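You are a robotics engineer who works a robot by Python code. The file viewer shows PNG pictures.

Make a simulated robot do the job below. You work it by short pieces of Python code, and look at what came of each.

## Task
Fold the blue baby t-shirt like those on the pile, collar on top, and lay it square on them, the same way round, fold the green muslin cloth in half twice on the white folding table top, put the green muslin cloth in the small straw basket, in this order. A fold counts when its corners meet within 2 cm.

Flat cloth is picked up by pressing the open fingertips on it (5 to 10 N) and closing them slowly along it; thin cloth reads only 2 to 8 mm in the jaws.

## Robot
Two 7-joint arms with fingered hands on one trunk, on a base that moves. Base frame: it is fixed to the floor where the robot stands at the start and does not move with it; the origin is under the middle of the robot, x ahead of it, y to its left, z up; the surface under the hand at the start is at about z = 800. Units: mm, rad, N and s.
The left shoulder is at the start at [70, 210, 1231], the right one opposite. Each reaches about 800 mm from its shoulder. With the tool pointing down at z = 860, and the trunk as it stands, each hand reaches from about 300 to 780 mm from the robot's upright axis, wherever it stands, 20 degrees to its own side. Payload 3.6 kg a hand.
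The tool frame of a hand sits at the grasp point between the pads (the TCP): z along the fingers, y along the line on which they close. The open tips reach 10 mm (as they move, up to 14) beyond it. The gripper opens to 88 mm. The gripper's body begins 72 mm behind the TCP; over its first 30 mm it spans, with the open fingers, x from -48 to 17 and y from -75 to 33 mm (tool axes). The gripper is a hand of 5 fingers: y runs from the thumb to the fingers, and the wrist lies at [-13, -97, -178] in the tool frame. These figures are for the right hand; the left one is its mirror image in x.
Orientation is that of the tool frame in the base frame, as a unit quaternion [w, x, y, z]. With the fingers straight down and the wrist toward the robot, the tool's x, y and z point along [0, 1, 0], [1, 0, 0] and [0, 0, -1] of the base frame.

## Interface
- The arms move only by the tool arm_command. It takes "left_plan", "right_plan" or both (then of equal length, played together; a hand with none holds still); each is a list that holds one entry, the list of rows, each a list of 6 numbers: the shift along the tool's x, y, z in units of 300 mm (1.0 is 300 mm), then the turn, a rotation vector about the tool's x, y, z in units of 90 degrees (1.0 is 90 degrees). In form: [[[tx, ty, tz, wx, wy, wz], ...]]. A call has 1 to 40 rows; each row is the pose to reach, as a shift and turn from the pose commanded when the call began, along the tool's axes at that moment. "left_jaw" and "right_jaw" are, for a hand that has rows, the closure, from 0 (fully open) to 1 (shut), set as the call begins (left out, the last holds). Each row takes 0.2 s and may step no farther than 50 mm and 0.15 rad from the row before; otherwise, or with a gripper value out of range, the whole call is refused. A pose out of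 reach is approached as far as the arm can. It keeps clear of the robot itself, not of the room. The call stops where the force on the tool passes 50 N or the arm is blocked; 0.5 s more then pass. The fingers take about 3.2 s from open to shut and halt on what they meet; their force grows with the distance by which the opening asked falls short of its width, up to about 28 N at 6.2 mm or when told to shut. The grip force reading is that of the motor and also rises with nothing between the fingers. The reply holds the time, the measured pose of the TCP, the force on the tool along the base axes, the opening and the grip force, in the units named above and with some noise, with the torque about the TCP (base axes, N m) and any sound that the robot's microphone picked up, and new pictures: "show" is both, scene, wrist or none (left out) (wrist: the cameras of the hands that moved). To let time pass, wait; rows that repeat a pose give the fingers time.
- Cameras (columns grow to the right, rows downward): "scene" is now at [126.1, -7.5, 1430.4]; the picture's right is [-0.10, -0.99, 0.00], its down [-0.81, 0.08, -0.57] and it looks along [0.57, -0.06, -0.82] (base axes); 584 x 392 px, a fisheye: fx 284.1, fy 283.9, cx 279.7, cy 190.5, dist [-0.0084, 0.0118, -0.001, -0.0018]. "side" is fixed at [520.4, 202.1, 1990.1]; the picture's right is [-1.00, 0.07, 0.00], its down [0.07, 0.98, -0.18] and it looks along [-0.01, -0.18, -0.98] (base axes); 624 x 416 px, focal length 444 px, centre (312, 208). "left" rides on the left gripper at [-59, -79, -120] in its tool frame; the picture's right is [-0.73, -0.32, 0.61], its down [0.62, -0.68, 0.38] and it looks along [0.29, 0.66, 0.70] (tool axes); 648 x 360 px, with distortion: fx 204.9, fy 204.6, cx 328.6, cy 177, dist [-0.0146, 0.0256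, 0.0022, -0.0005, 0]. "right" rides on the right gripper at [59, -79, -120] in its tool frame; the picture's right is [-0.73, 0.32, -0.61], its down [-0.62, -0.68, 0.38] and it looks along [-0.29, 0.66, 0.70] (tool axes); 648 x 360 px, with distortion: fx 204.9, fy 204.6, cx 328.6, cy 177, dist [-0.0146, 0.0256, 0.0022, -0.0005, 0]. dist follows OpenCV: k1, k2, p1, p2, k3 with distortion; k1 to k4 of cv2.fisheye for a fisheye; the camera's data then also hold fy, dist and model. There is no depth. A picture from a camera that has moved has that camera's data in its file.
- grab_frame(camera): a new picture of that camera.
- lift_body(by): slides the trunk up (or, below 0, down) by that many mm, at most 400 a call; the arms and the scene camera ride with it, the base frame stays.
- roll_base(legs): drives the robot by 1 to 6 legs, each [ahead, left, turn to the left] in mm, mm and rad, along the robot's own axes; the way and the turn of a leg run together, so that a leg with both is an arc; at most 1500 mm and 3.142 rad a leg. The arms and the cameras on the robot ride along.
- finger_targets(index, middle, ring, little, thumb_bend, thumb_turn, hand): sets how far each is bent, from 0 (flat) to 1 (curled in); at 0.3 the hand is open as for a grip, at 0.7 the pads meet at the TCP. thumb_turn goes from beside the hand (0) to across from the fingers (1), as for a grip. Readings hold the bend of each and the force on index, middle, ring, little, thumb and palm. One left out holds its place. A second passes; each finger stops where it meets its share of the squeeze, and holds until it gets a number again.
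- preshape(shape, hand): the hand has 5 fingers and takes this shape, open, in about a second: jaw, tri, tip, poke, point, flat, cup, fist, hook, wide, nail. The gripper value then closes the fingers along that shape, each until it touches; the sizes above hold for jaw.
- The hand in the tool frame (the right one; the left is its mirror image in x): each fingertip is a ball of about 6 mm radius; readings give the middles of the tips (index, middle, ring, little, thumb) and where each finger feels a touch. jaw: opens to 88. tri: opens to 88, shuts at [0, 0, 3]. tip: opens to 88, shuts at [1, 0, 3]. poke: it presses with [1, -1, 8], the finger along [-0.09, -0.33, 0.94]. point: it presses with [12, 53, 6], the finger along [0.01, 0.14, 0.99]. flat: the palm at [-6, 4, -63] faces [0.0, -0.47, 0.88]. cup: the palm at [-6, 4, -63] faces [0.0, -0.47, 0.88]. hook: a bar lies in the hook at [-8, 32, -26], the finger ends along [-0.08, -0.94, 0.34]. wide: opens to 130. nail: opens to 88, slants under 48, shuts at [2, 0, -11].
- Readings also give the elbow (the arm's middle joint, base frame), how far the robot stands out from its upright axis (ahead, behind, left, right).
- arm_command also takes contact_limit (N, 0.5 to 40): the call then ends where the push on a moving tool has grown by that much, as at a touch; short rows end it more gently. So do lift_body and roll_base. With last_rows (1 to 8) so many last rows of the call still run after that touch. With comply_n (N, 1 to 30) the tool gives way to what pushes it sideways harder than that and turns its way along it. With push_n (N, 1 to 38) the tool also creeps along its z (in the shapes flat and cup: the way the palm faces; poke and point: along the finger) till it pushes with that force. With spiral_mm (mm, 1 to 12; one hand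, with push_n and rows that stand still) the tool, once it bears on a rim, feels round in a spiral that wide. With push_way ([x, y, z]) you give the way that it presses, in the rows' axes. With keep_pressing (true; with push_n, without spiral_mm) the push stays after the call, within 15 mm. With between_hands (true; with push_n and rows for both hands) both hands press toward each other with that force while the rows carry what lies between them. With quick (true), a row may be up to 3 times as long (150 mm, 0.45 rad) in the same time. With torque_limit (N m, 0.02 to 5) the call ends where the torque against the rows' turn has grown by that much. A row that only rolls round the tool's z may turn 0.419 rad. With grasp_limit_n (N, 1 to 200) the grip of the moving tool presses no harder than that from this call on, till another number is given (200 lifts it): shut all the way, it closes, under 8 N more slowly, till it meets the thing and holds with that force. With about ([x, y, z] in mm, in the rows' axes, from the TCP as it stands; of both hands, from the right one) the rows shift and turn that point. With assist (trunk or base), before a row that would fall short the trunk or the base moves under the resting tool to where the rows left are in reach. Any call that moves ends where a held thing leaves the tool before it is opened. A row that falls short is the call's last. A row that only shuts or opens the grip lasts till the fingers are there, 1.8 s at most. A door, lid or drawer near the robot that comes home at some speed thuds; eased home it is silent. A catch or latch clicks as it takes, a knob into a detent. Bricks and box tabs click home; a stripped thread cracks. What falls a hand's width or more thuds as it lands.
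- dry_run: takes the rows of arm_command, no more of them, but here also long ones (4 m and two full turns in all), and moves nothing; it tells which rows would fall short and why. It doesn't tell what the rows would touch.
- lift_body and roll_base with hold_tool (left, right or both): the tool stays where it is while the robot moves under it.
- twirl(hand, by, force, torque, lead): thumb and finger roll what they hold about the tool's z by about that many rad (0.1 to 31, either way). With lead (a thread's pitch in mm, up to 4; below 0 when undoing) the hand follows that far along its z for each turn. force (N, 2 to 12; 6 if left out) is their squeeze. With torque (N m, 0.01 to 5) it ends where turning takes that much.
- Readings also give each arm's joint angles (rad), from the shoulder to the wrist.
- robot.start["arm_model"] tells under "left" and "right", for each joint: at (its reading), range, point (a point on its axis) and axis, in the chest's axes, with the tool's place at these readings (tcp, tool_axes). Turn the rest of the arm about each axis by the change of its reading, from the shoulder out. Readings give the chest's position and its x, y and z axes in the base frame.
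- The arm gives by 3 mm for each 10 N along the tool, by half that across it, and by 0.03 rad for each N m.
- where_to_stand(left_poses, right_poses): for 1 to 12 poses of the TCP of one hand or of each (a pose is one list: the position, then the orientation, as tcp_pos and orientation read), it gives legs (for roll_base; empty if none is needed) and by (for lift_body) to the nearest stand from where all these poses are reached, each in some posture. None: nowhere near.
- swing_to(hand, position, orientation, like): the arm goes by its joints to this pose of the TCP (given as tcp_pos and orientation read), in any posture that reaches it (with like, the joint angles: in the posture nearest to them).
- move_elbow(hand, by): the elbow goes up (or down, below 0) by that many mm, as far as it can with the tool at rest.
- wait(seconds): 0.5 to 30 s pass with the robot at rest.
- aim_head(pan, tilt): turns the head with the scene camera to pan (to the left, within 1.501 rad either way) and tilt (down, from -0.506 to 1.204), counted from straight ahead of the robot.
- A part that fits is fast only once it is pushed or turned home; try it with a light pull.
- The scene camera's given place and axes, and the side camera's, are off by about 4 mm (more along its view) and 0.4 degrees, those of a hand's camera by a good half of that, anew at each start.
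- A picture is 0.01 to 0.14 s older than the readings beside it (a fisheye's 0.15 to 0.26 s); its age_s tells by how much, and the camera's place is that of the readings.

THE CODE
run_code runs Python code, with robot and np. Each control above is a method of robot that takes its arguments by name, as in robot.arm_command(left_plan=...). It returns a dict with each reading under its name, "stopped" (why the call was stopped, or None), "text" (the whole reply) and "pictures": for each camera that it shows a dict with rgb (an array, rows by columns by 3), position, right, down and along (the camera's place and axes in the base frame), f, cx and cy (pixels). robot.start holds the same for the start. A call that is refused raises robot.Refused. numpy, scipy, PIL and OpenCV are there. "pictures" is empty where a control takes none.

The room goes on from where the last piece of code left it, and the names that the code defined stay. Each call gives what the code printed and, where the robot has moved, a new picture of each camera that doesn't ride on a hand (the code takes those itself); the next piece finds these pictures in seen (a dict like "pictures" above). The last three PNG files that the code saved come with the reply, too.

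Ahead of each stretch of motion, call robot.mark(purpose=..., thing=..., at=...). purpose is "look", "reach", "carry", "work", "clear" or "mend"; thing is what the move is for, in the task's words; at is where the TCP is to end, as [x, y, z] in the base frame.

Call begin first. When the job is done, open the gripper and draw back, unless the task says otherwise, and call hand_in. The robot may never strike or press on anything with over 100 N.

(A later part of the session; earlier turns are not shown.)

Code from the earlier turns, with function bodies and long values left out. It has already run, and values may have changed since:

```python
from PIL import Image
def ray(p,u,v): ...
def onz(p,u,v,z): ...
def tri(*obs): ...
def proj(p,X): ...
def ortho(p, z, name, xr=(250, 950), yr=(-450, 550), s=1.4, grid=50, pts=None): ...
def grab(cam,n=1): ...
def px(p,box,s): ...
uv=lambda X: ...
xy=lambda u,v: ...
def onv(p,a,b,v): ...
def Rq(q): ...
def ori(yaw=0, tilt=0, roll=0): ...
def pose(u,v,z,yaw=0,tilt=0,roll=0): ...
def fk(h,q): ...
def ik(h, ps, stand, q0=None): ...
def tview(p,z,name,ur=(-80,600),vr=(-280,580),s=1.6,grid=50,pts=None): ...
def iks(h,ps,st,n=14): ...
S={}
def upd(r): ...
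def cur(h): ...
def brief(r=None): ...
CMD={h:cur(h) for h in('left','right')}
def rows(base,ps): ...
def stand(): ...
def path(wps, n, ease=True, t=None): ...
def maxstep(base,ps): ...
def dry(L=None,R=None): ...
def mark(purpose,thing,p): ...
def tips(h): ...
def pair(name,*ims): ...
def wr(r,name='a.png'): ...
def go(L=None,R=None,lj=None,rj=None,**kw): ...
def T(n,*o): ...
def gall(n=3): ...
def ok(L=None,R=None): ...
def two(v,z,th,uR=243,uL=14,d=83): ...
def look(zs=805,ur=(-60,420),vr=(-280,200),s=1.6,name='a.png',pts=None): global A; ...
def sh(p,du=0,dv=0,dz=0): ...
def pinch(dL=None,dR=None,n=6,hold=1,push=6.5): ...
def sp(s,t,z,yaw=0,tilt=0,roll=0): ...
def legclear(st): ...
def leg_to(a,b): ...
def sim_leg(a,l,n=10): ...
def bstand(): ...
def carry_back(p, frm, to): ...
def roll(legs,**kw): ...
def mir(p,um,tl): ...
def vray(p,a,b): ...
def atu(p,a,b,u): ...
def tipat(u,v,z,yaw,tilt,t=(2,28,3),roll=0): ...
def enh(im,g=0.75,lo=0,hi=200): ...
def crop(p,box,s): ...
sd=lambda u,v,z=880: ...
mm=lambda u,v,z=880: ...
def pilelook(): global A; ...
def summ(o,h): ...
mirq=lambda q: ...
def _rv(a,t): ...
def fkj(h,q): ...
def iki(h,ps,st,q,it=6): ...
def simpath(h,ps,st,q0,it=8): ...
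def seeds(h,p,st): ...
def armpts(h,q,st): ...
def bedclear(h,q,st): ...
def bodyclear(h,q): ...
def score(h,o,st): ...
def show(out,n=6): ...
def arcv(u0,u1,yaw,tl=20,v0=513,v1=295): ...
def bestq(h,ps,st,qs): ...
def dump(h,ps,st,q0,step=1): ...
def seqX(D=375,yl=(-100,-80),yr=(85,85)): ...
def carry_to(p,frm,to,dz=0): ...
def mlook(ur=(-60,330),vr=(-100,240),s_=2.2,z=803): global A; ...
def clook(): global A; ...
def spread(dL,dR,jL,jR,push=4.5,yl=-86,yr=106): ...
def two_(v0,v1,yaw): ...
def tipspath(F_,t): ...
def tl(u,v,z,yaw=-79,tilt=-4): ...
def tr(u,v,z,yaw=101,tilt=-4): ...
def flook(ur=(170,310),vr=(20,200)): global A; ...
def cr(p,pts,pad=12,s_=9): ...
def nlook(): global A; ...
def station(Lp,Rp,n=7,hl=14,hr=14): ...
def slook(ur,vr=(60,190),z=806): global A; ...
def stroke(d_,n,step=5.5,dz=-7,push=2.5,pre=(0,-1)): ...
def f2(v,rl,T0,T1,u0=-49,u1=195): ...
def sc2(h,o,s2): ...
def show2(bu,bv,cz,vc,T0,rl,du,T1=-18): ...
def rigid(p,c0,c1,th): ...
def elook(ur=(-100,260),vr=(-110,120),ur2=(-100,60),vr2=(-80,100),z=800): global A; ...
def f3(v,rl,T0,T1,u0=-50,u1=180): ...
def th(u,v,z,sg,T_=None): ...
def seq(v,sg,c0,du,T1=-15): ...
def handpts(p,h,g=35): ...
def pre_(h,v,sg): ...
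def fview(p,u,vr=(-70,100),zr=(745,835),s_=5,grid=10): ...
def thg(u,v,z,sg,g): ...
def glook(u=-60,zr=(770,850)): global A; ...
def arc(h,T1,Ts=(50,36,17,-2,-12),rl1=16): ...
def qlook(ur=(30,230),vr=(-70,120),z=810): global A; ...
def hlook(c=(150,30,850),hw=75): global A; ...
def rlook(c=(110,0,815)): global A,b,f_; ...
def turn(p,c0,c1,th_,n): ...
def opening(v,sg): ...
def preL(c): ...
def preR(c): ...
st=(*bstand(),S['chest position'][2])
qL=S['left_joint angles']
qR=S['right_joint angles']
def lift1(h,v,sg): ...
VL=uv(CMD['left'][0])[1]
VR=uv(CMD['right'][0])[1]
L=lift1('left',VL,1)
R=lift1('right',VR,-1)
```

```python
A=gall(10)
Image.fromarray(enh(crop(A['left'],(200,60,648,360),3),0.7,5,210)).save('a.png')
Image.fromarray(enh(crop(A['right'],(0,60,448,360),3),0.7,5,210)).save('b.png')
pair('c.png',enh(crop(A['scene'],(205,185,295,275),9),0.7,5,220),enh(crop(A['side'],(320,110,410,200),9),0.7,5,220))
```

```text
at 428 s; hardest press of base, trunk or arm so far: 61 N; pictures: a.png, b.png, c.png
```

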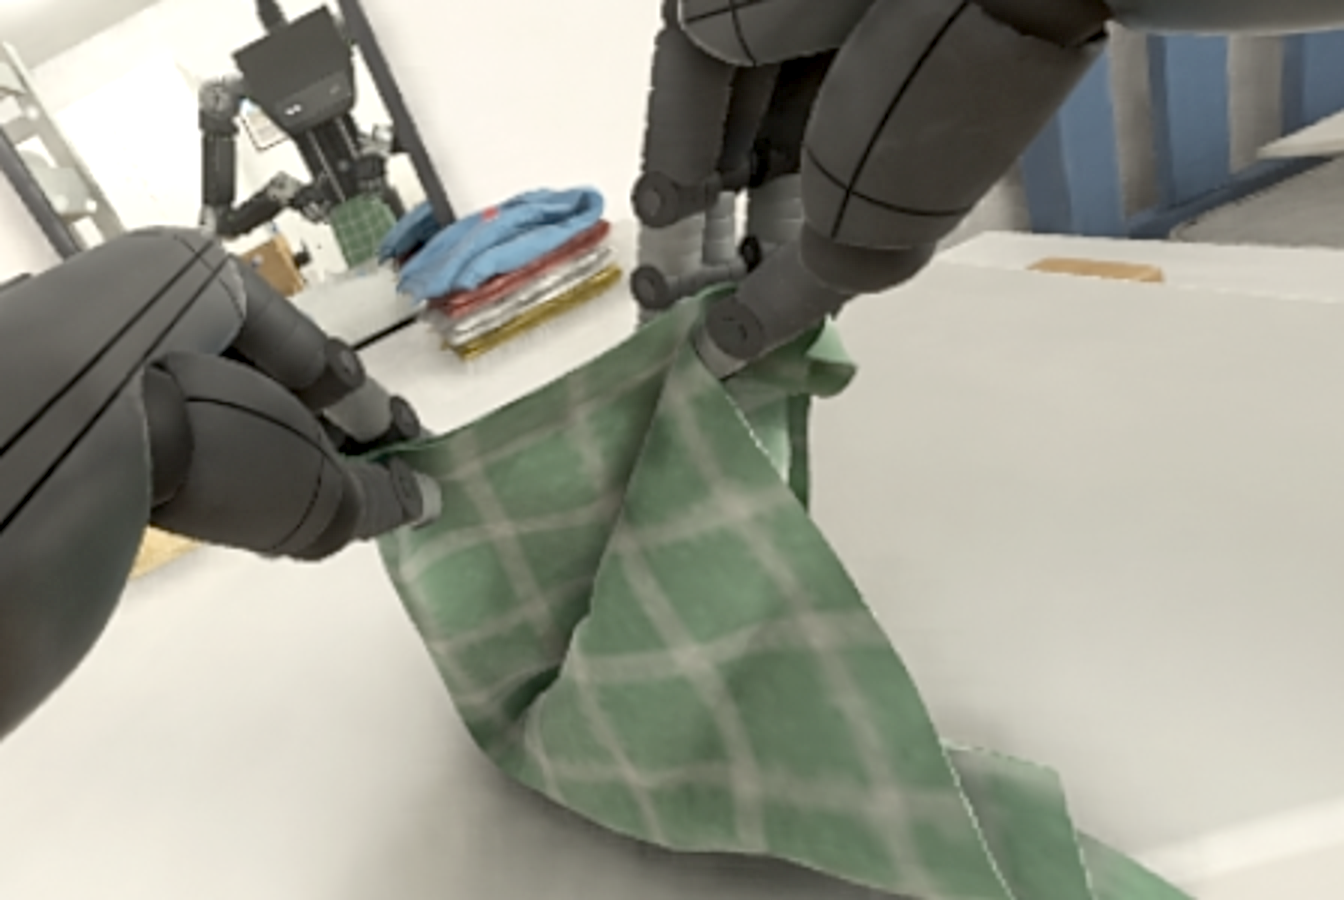

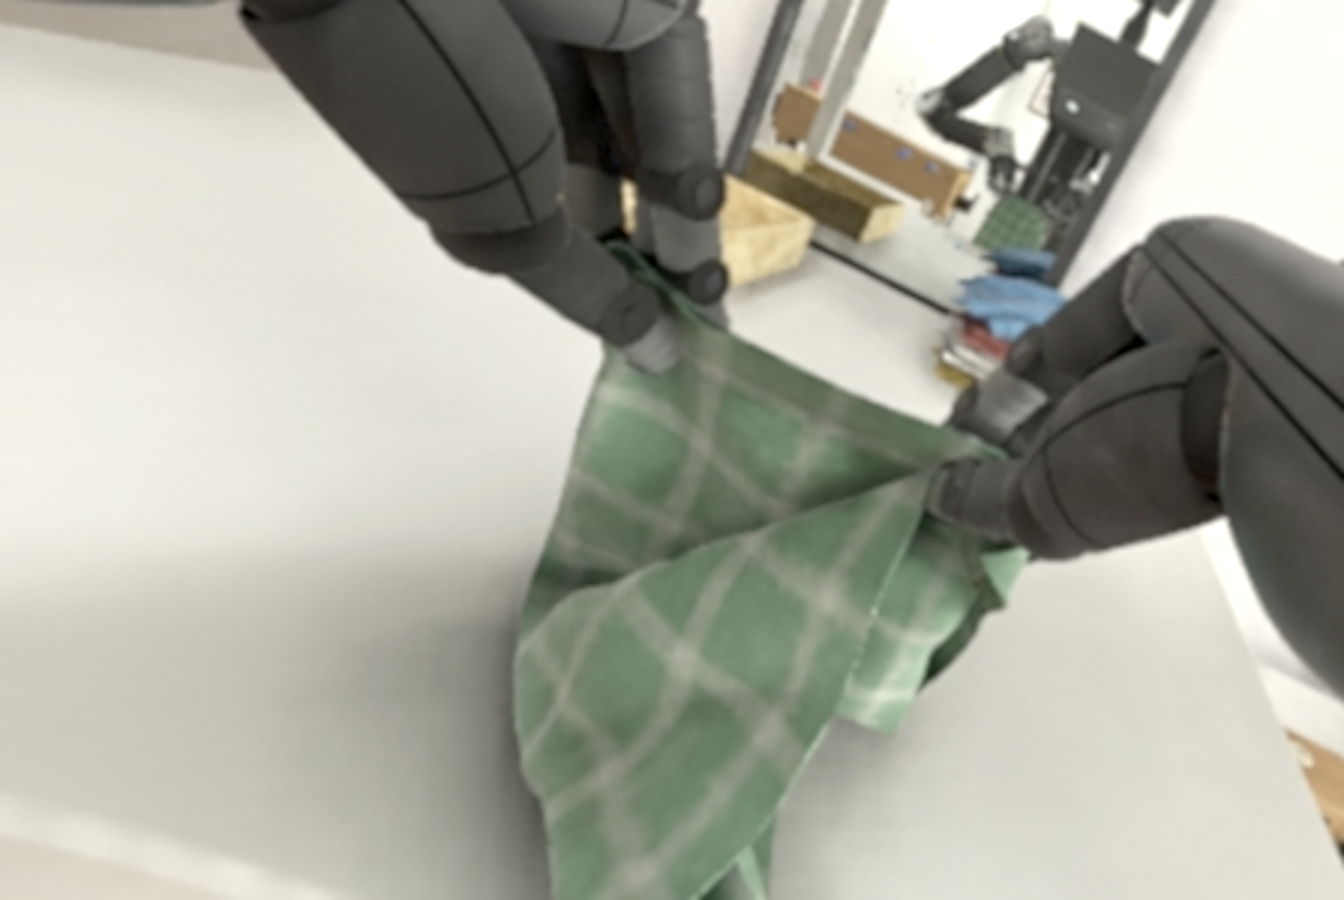

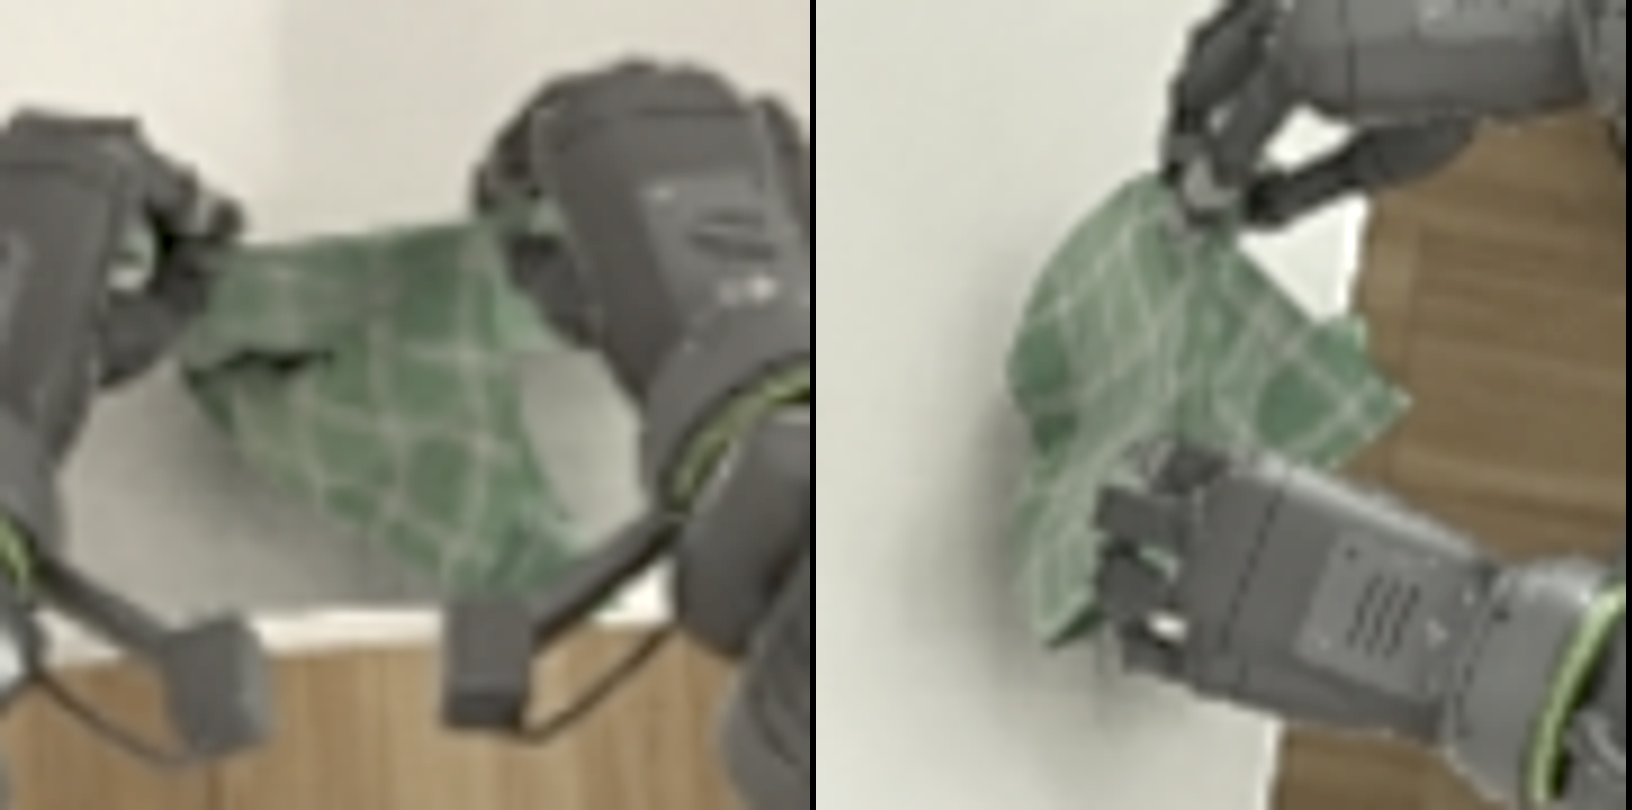

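```python
qL=S['left_joint angles'];qR=S['right_joint angles']
def fw1(h,v,sg): return path([CMD[h],pose(68,v,908,0,15,-sg*19),pose(104,v,872,0,2,-sg*18)],11)
VL=uv(CMD['left'][0])[1]; VR=uv(CMD['right'][0])[1]; print(VL,VR)
L=fw1('left',VL-1,1);R=fw1('right',VR+1,-1)
for h,ps,q in(('left',L,qL),('right',R,qR)):
    o=simpath(h,ps,st,q); print(h,summ(o,h),score(h,o,st),o[-1][0].round(2))
for p,c in((L[-1],[-59,-79,-120]),(R[-1],[59,-79,-120])): X=p[0]+p[1].apply(c); print(uv(X),X[2])
print(ok(L,R)); print(S['right_bend'],S['left_bend'])
```

```text
65.7 -15.7
left err 0 marg 0.48(j4) elb v 322..352 z 1017..1051 u -343..-220 (0.35, np.float64(149.06882809891664), np.float64(121.5640522220624)) [ 0.55  0.51 -0.9   1.59  0.39 -0.91  0.99]
right err 0 marg 0.41(j6) elb v -320..-284 z 993..1032 u -319..-210 (0.35, np.float64(620.1697119003475), np.float64(106.05712007419416)) [ 0.55  0.26 -0.9   1.48  0.23 -1.    1.01]
[20.4 45.7] 1001.5210949886647
[20.4  4.3] 1001.5210949886646
True
[0.7, 0.71, 0.72, 0.72, 0.7, 1.0] [0.69, 0.71, 0.72, 0.72, 0.7, 1.0]
at 428 s; hardest press of base, trunk or arm so far: 61 N; pictures: scene, side
```

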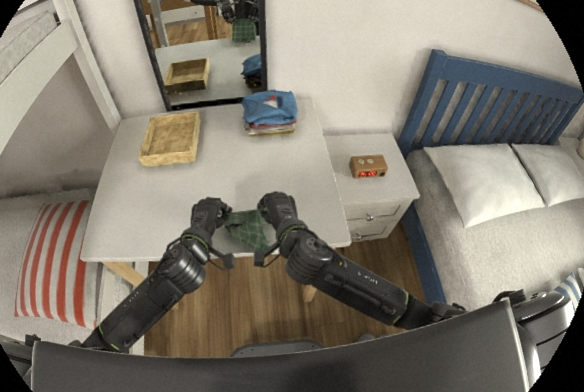

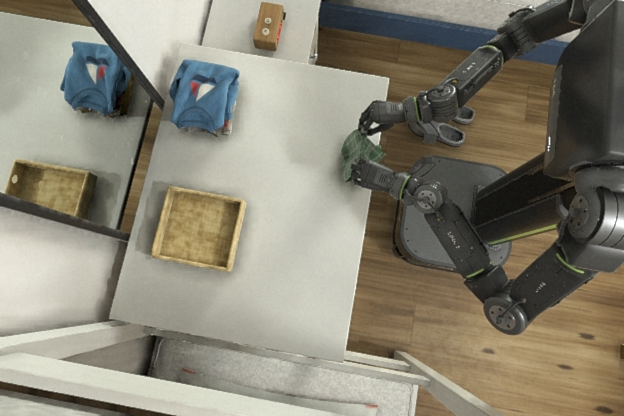

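```python
mark('mend','green muslin cloth',L[-1]); go(L,R)
def mlook(n=8):
    global A
    A=gall(n)
    pair('a.png',enh(crop(A['left'],(290,110,590,360),3),0.7,5,210),enh(crop(A['right'],(58,110,358,360),3),0.7,5,210))
    pair('b.png',enh(tview(A['scene'],803,None,(-100,200),(-90,130),2.6,grid=25),0.9,0,230),enh(tview(A['side'],803,None,(-100,200),(-90,130),2.6,grid=25),0.9,0,230))
mlook()
```

```text
['hardest press of base, trunk or arm so far: 61 N', 'stops so far: 1']
stopped: None clock 431.1
left [102.9  65.1] 872.6 yaw -1 w 0.0 gf 10.2 F [0.2, -0.5, -0.8] ff [0.1, 0.0, 0.0, 0.0, 0.1, 0.0] q [0.53, 0.52, -0.89, 1.63, 0.37, -0.93, 1.0] elb [-222.9  324.4] 1048.0
right [103.6 -14.8] 872.5 yaw 1 w 0.0 gf 10.6 F [0.6, -0.2, 0.3] ff [0.0, 0.0, 0.1, 0.0, 0.0, 0.1] q [0.53, 0.27, -0.88, 1.53, 0.22, -1.01, 1.01] elb [-211.3 -287.2] 1028.0
at 431 s; hardest press of base, trunk or arm so far: 61 N; pictures: scene, side, a.png, b.png
```

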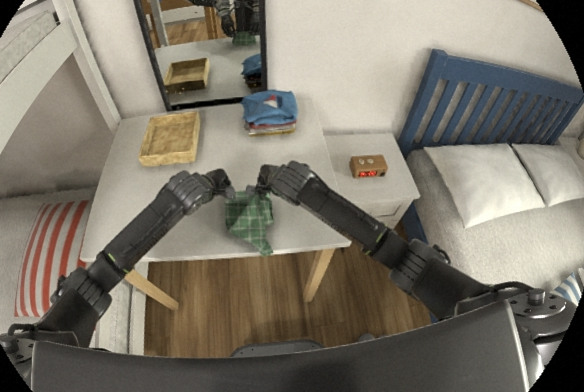

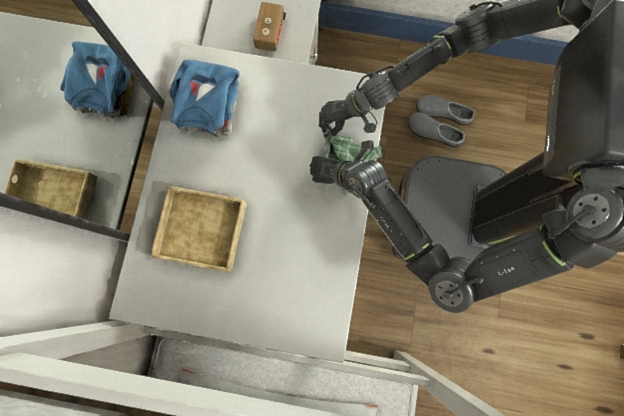

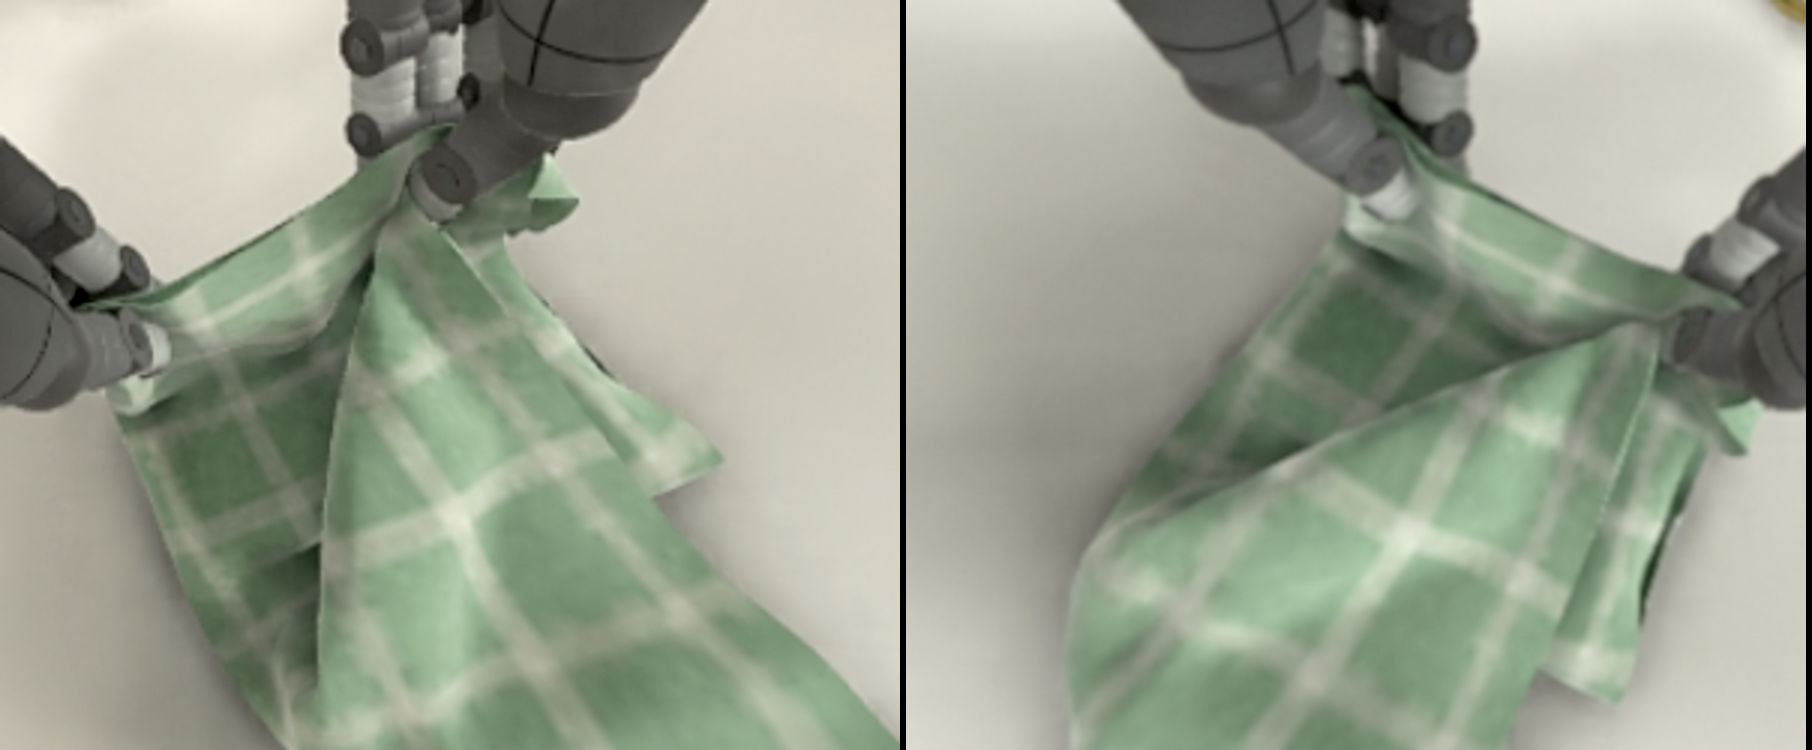

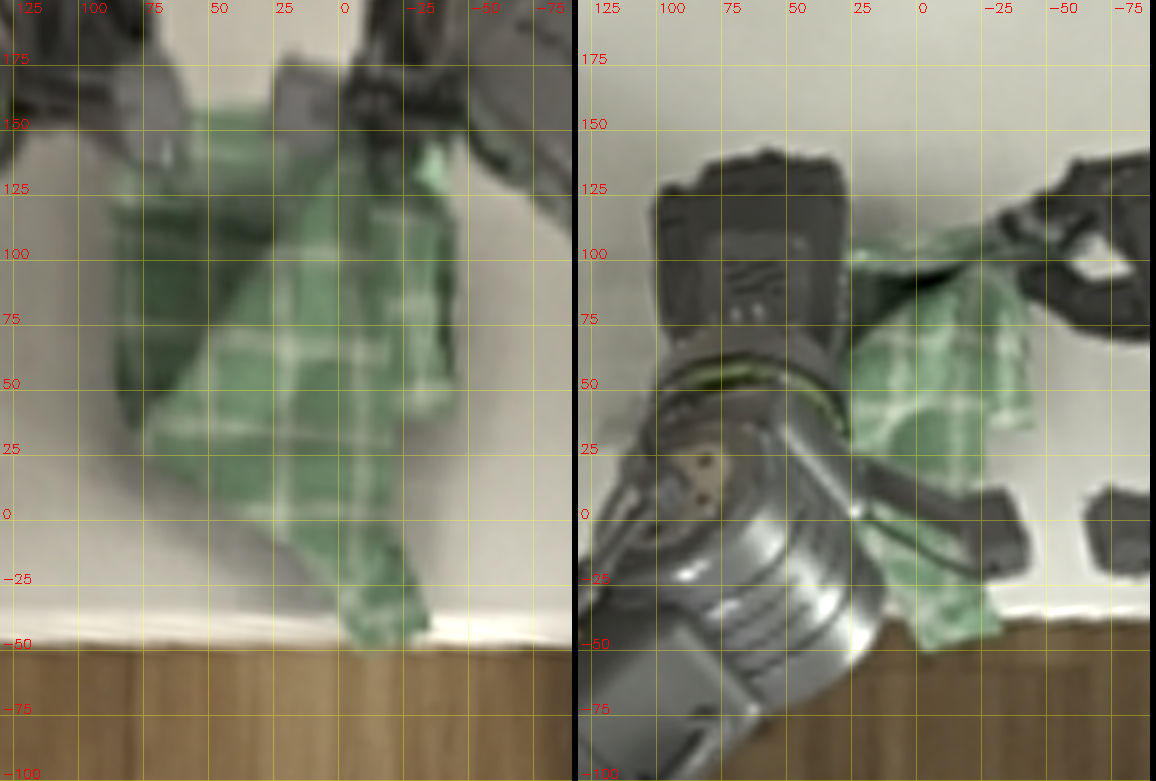

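```python
r=robot.finger_targets(thumb_bend=0.6,hand='right'); upd(r); brief(r); print(r['stopped'],S['right_bend'],tips('right'))
mlook()
```

```text
stopped: None clock 432.0
left [103.   65.1] 872.6 yaw -1 w 0.0 gf 10.6 F [0.0, -0.9, -0.8] ff [0.0, 0.0, 0.0, 0.0, 0.1, 0.1] q [0.53, 0.52, -0.89, 1.63, 0.37, -0.93, 1.0] elb [-222.9  324.4] 1048.0
right [103.5 -14.8] 872.2 yaw 1 w 0.0 gf 0.1 F [0.8, -0.1, 0.2] ff [0.1, 0.0, 0.0, 0.1, 0.0, 0.1] q [0.53, 0.27, -0.89, 1.53, 0.22, -1.01, 1.01] elb [-211.3 -287.2] 1028.0
None [0.74, 0.74, 0.72, 0.72, 0.61, 1.0] [[ 97.2 -10.9 872.6]
 [ 98.  -22.5 868.8]
 [101.9 -37.1 864.8]
 [103.9 -51.3 871.6]
 [ 85.8 -16.4 867.3]]
at 432 s; hardest press of base, trunk or arm so far: 61 N; pictures: scene, side, a.png, b.png
```

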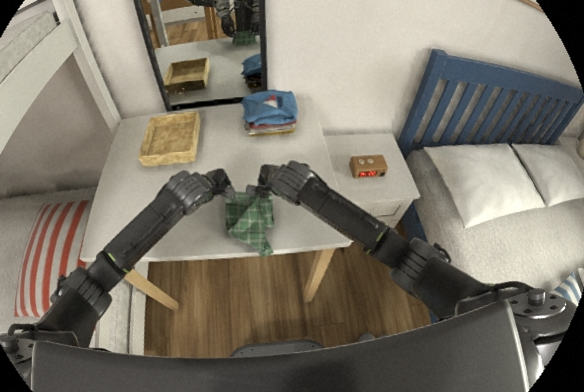

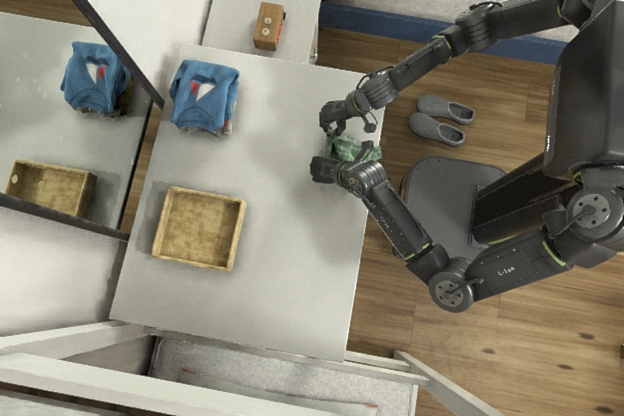

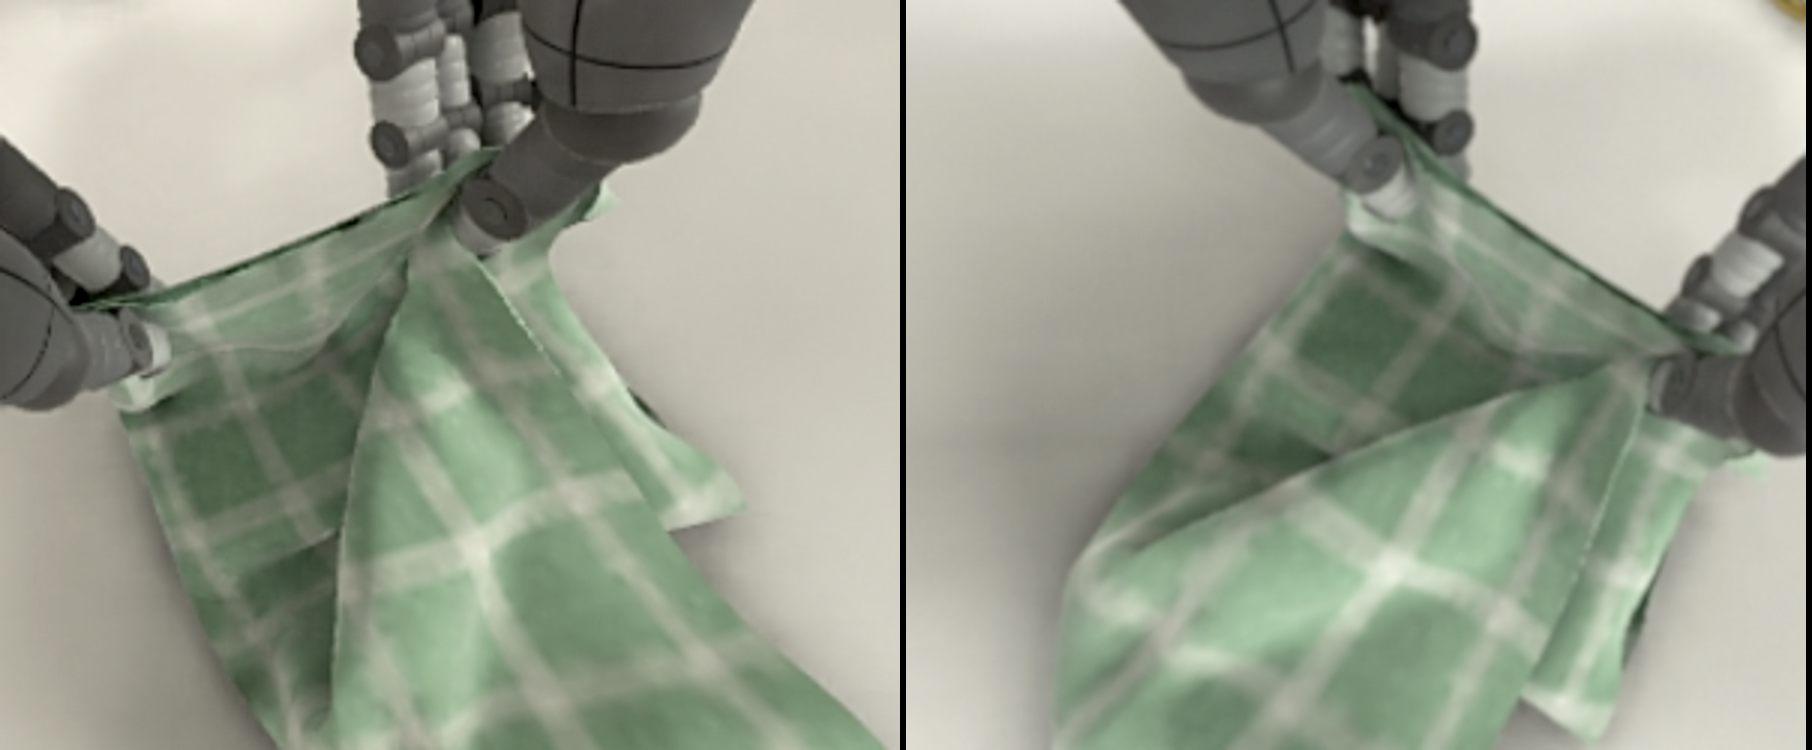

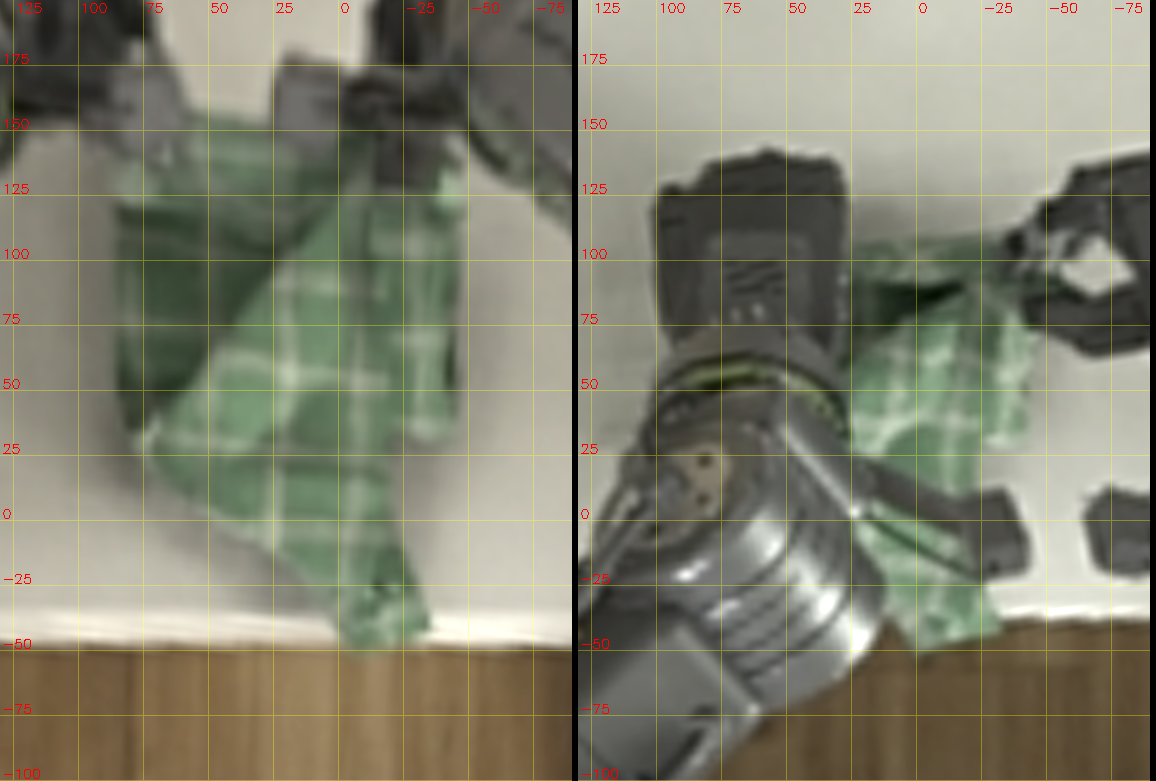

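```python
r=robot.finger_targets(thumb_bend=0.55,hand='right'); upd(r); brief(r); print(r['stopped'],S['right_bend'],tips('right'))
mlook()
```

```text
stopped: None clock 433.2
left [103.   65.2] 872.6 yaw -1 w 0.0 gf 9.8 F [0.1, -0.3, -1.0] ff [0.1, 0.1, 0.0, 0.1, 0.1, 0.0] q [0.53, 0.52, -0.89, 1.63, 0.37, -0.93, 1.0] elb [-222.9  324.4] 1048.0
right [103.6 -14.9] 872.2 yaw 1 w 3.8 gf 0.1 F [0.5, -0.4, 0.1] ff [0.0, 0.0, 0.0, 0.0, 0.1, 0.0] q [0.53, 0.27, -0.89, 1.53, 0.22, -1.01, 1.01] elb [-211.3 -287.2] 1028.0
None [0.74, 0.74, 0.72, 0.72, 0.6, 1.0] [[ 96.6 -10.8 872.9]
 [ 98.  -22.6 868.8]
 [101.9 -37.2 864.8]
 [103.9 -51.4 871.6]
 [ 79.6 -17.2 866.8]]
at 433 s; hardest press of base, trunk or arm so far: 61 N; pictures: scene, side, a.png, b.png
```

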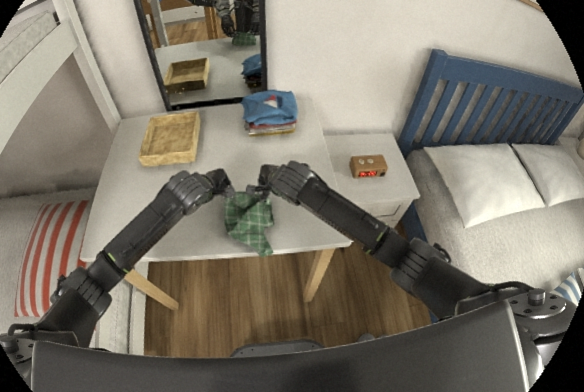

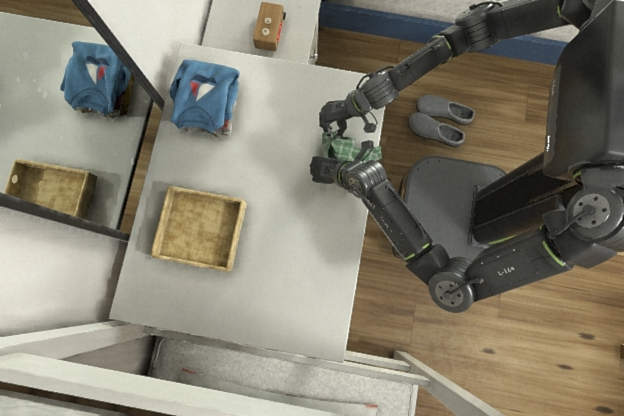

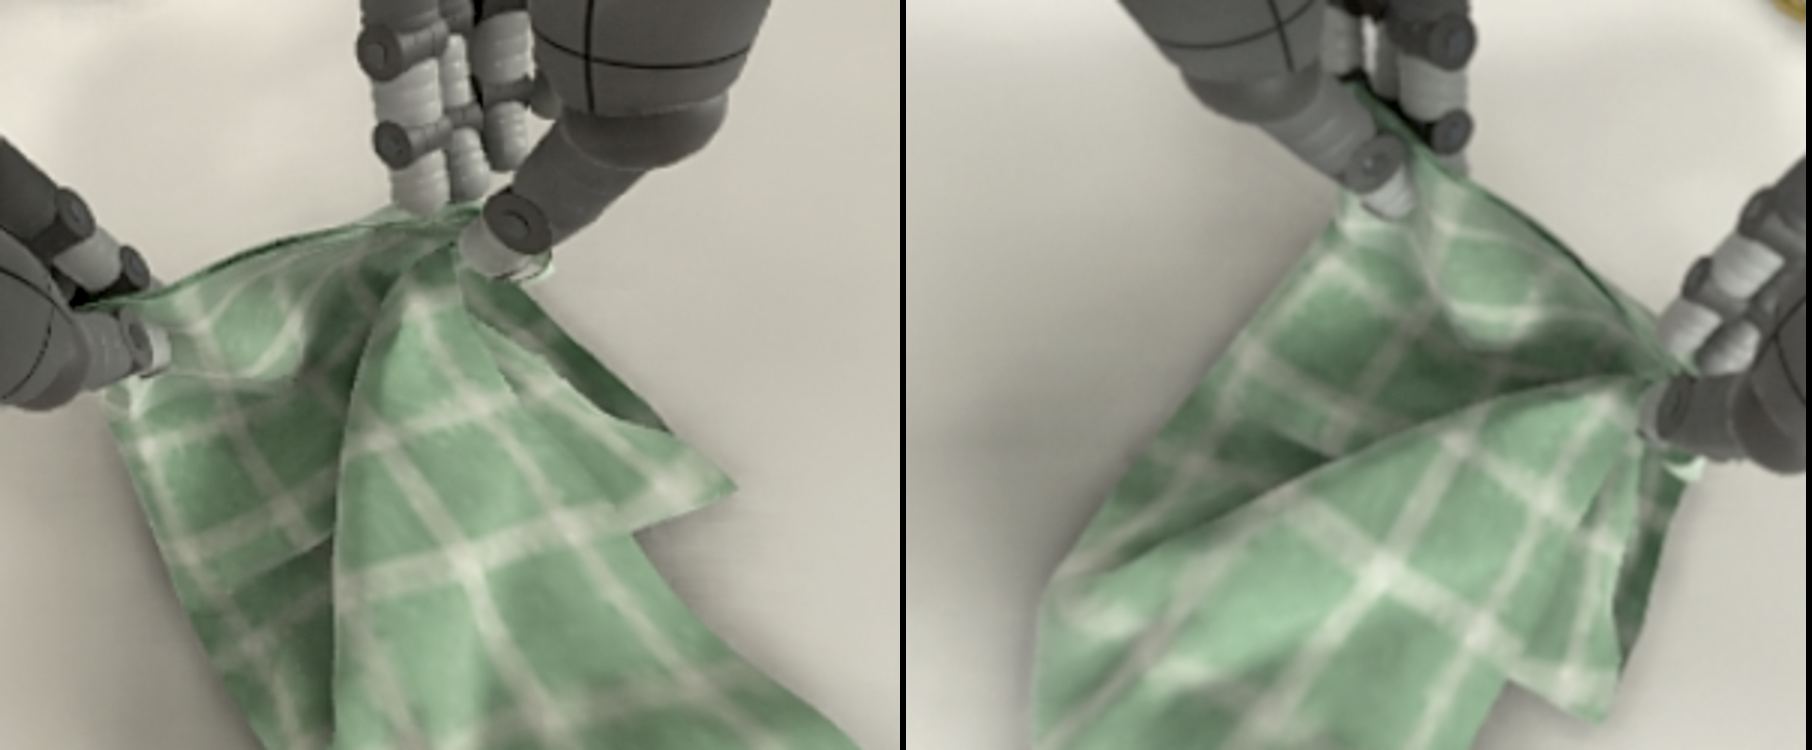

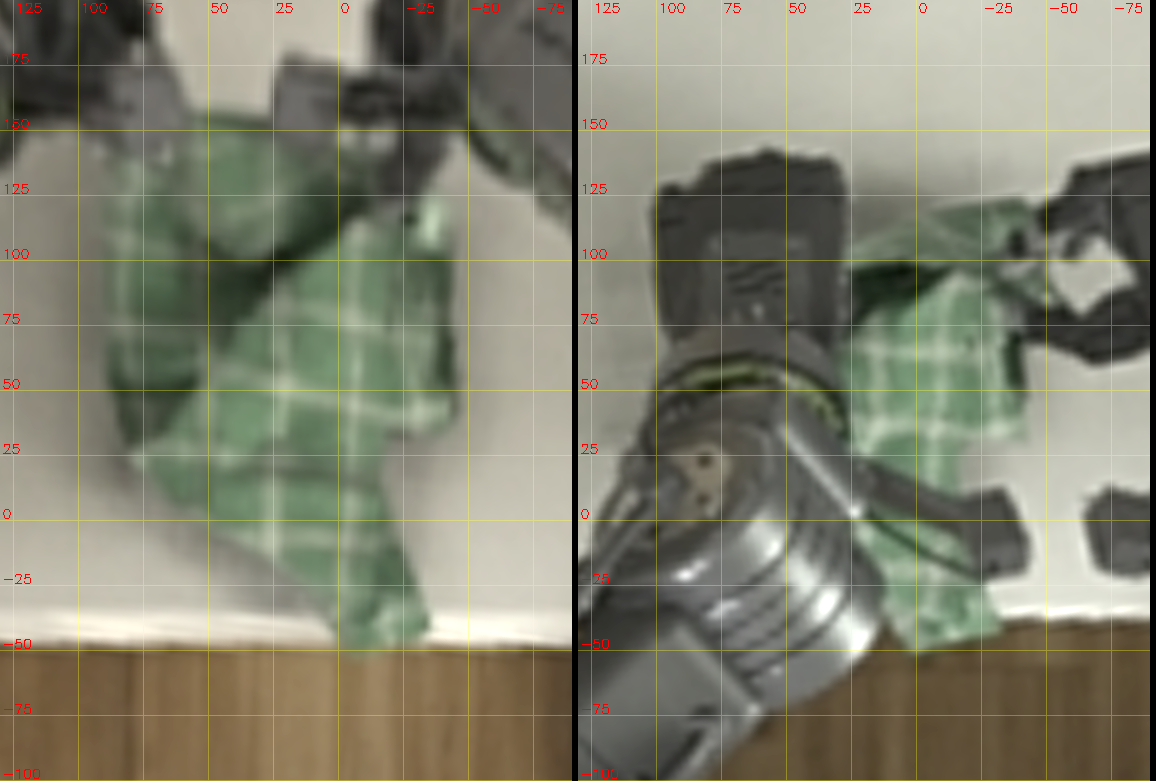

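```python
A=gall(12)
bl=(370,150,550,300); br=(190,150,350,300)
Image.fromarray(enh(crop(A['left'],bl,7),0.75,20,200)).save('a.png')
Image.fromarray(enh(crop(A['right'],br,7),0.75,20,220)).save('b.png')
fl=px(A['left'],bl,7); fr=px(A['right'],br,7)
pair('c.png',enh(crop(A['scene'],(215,180,285,260),10),0.7,5,220),enh(crop(A['side'],(315,115,395,195),10),0.7,5,220))
fs=px(A['scene'],(215,180,285,260),10); fd=px(A['side'],(315,115,395,195),10)
```

```text
at 433 s; hardest press of base, trunk or arm so far: 61 N; pictures: a.png, b.png, c.png
```

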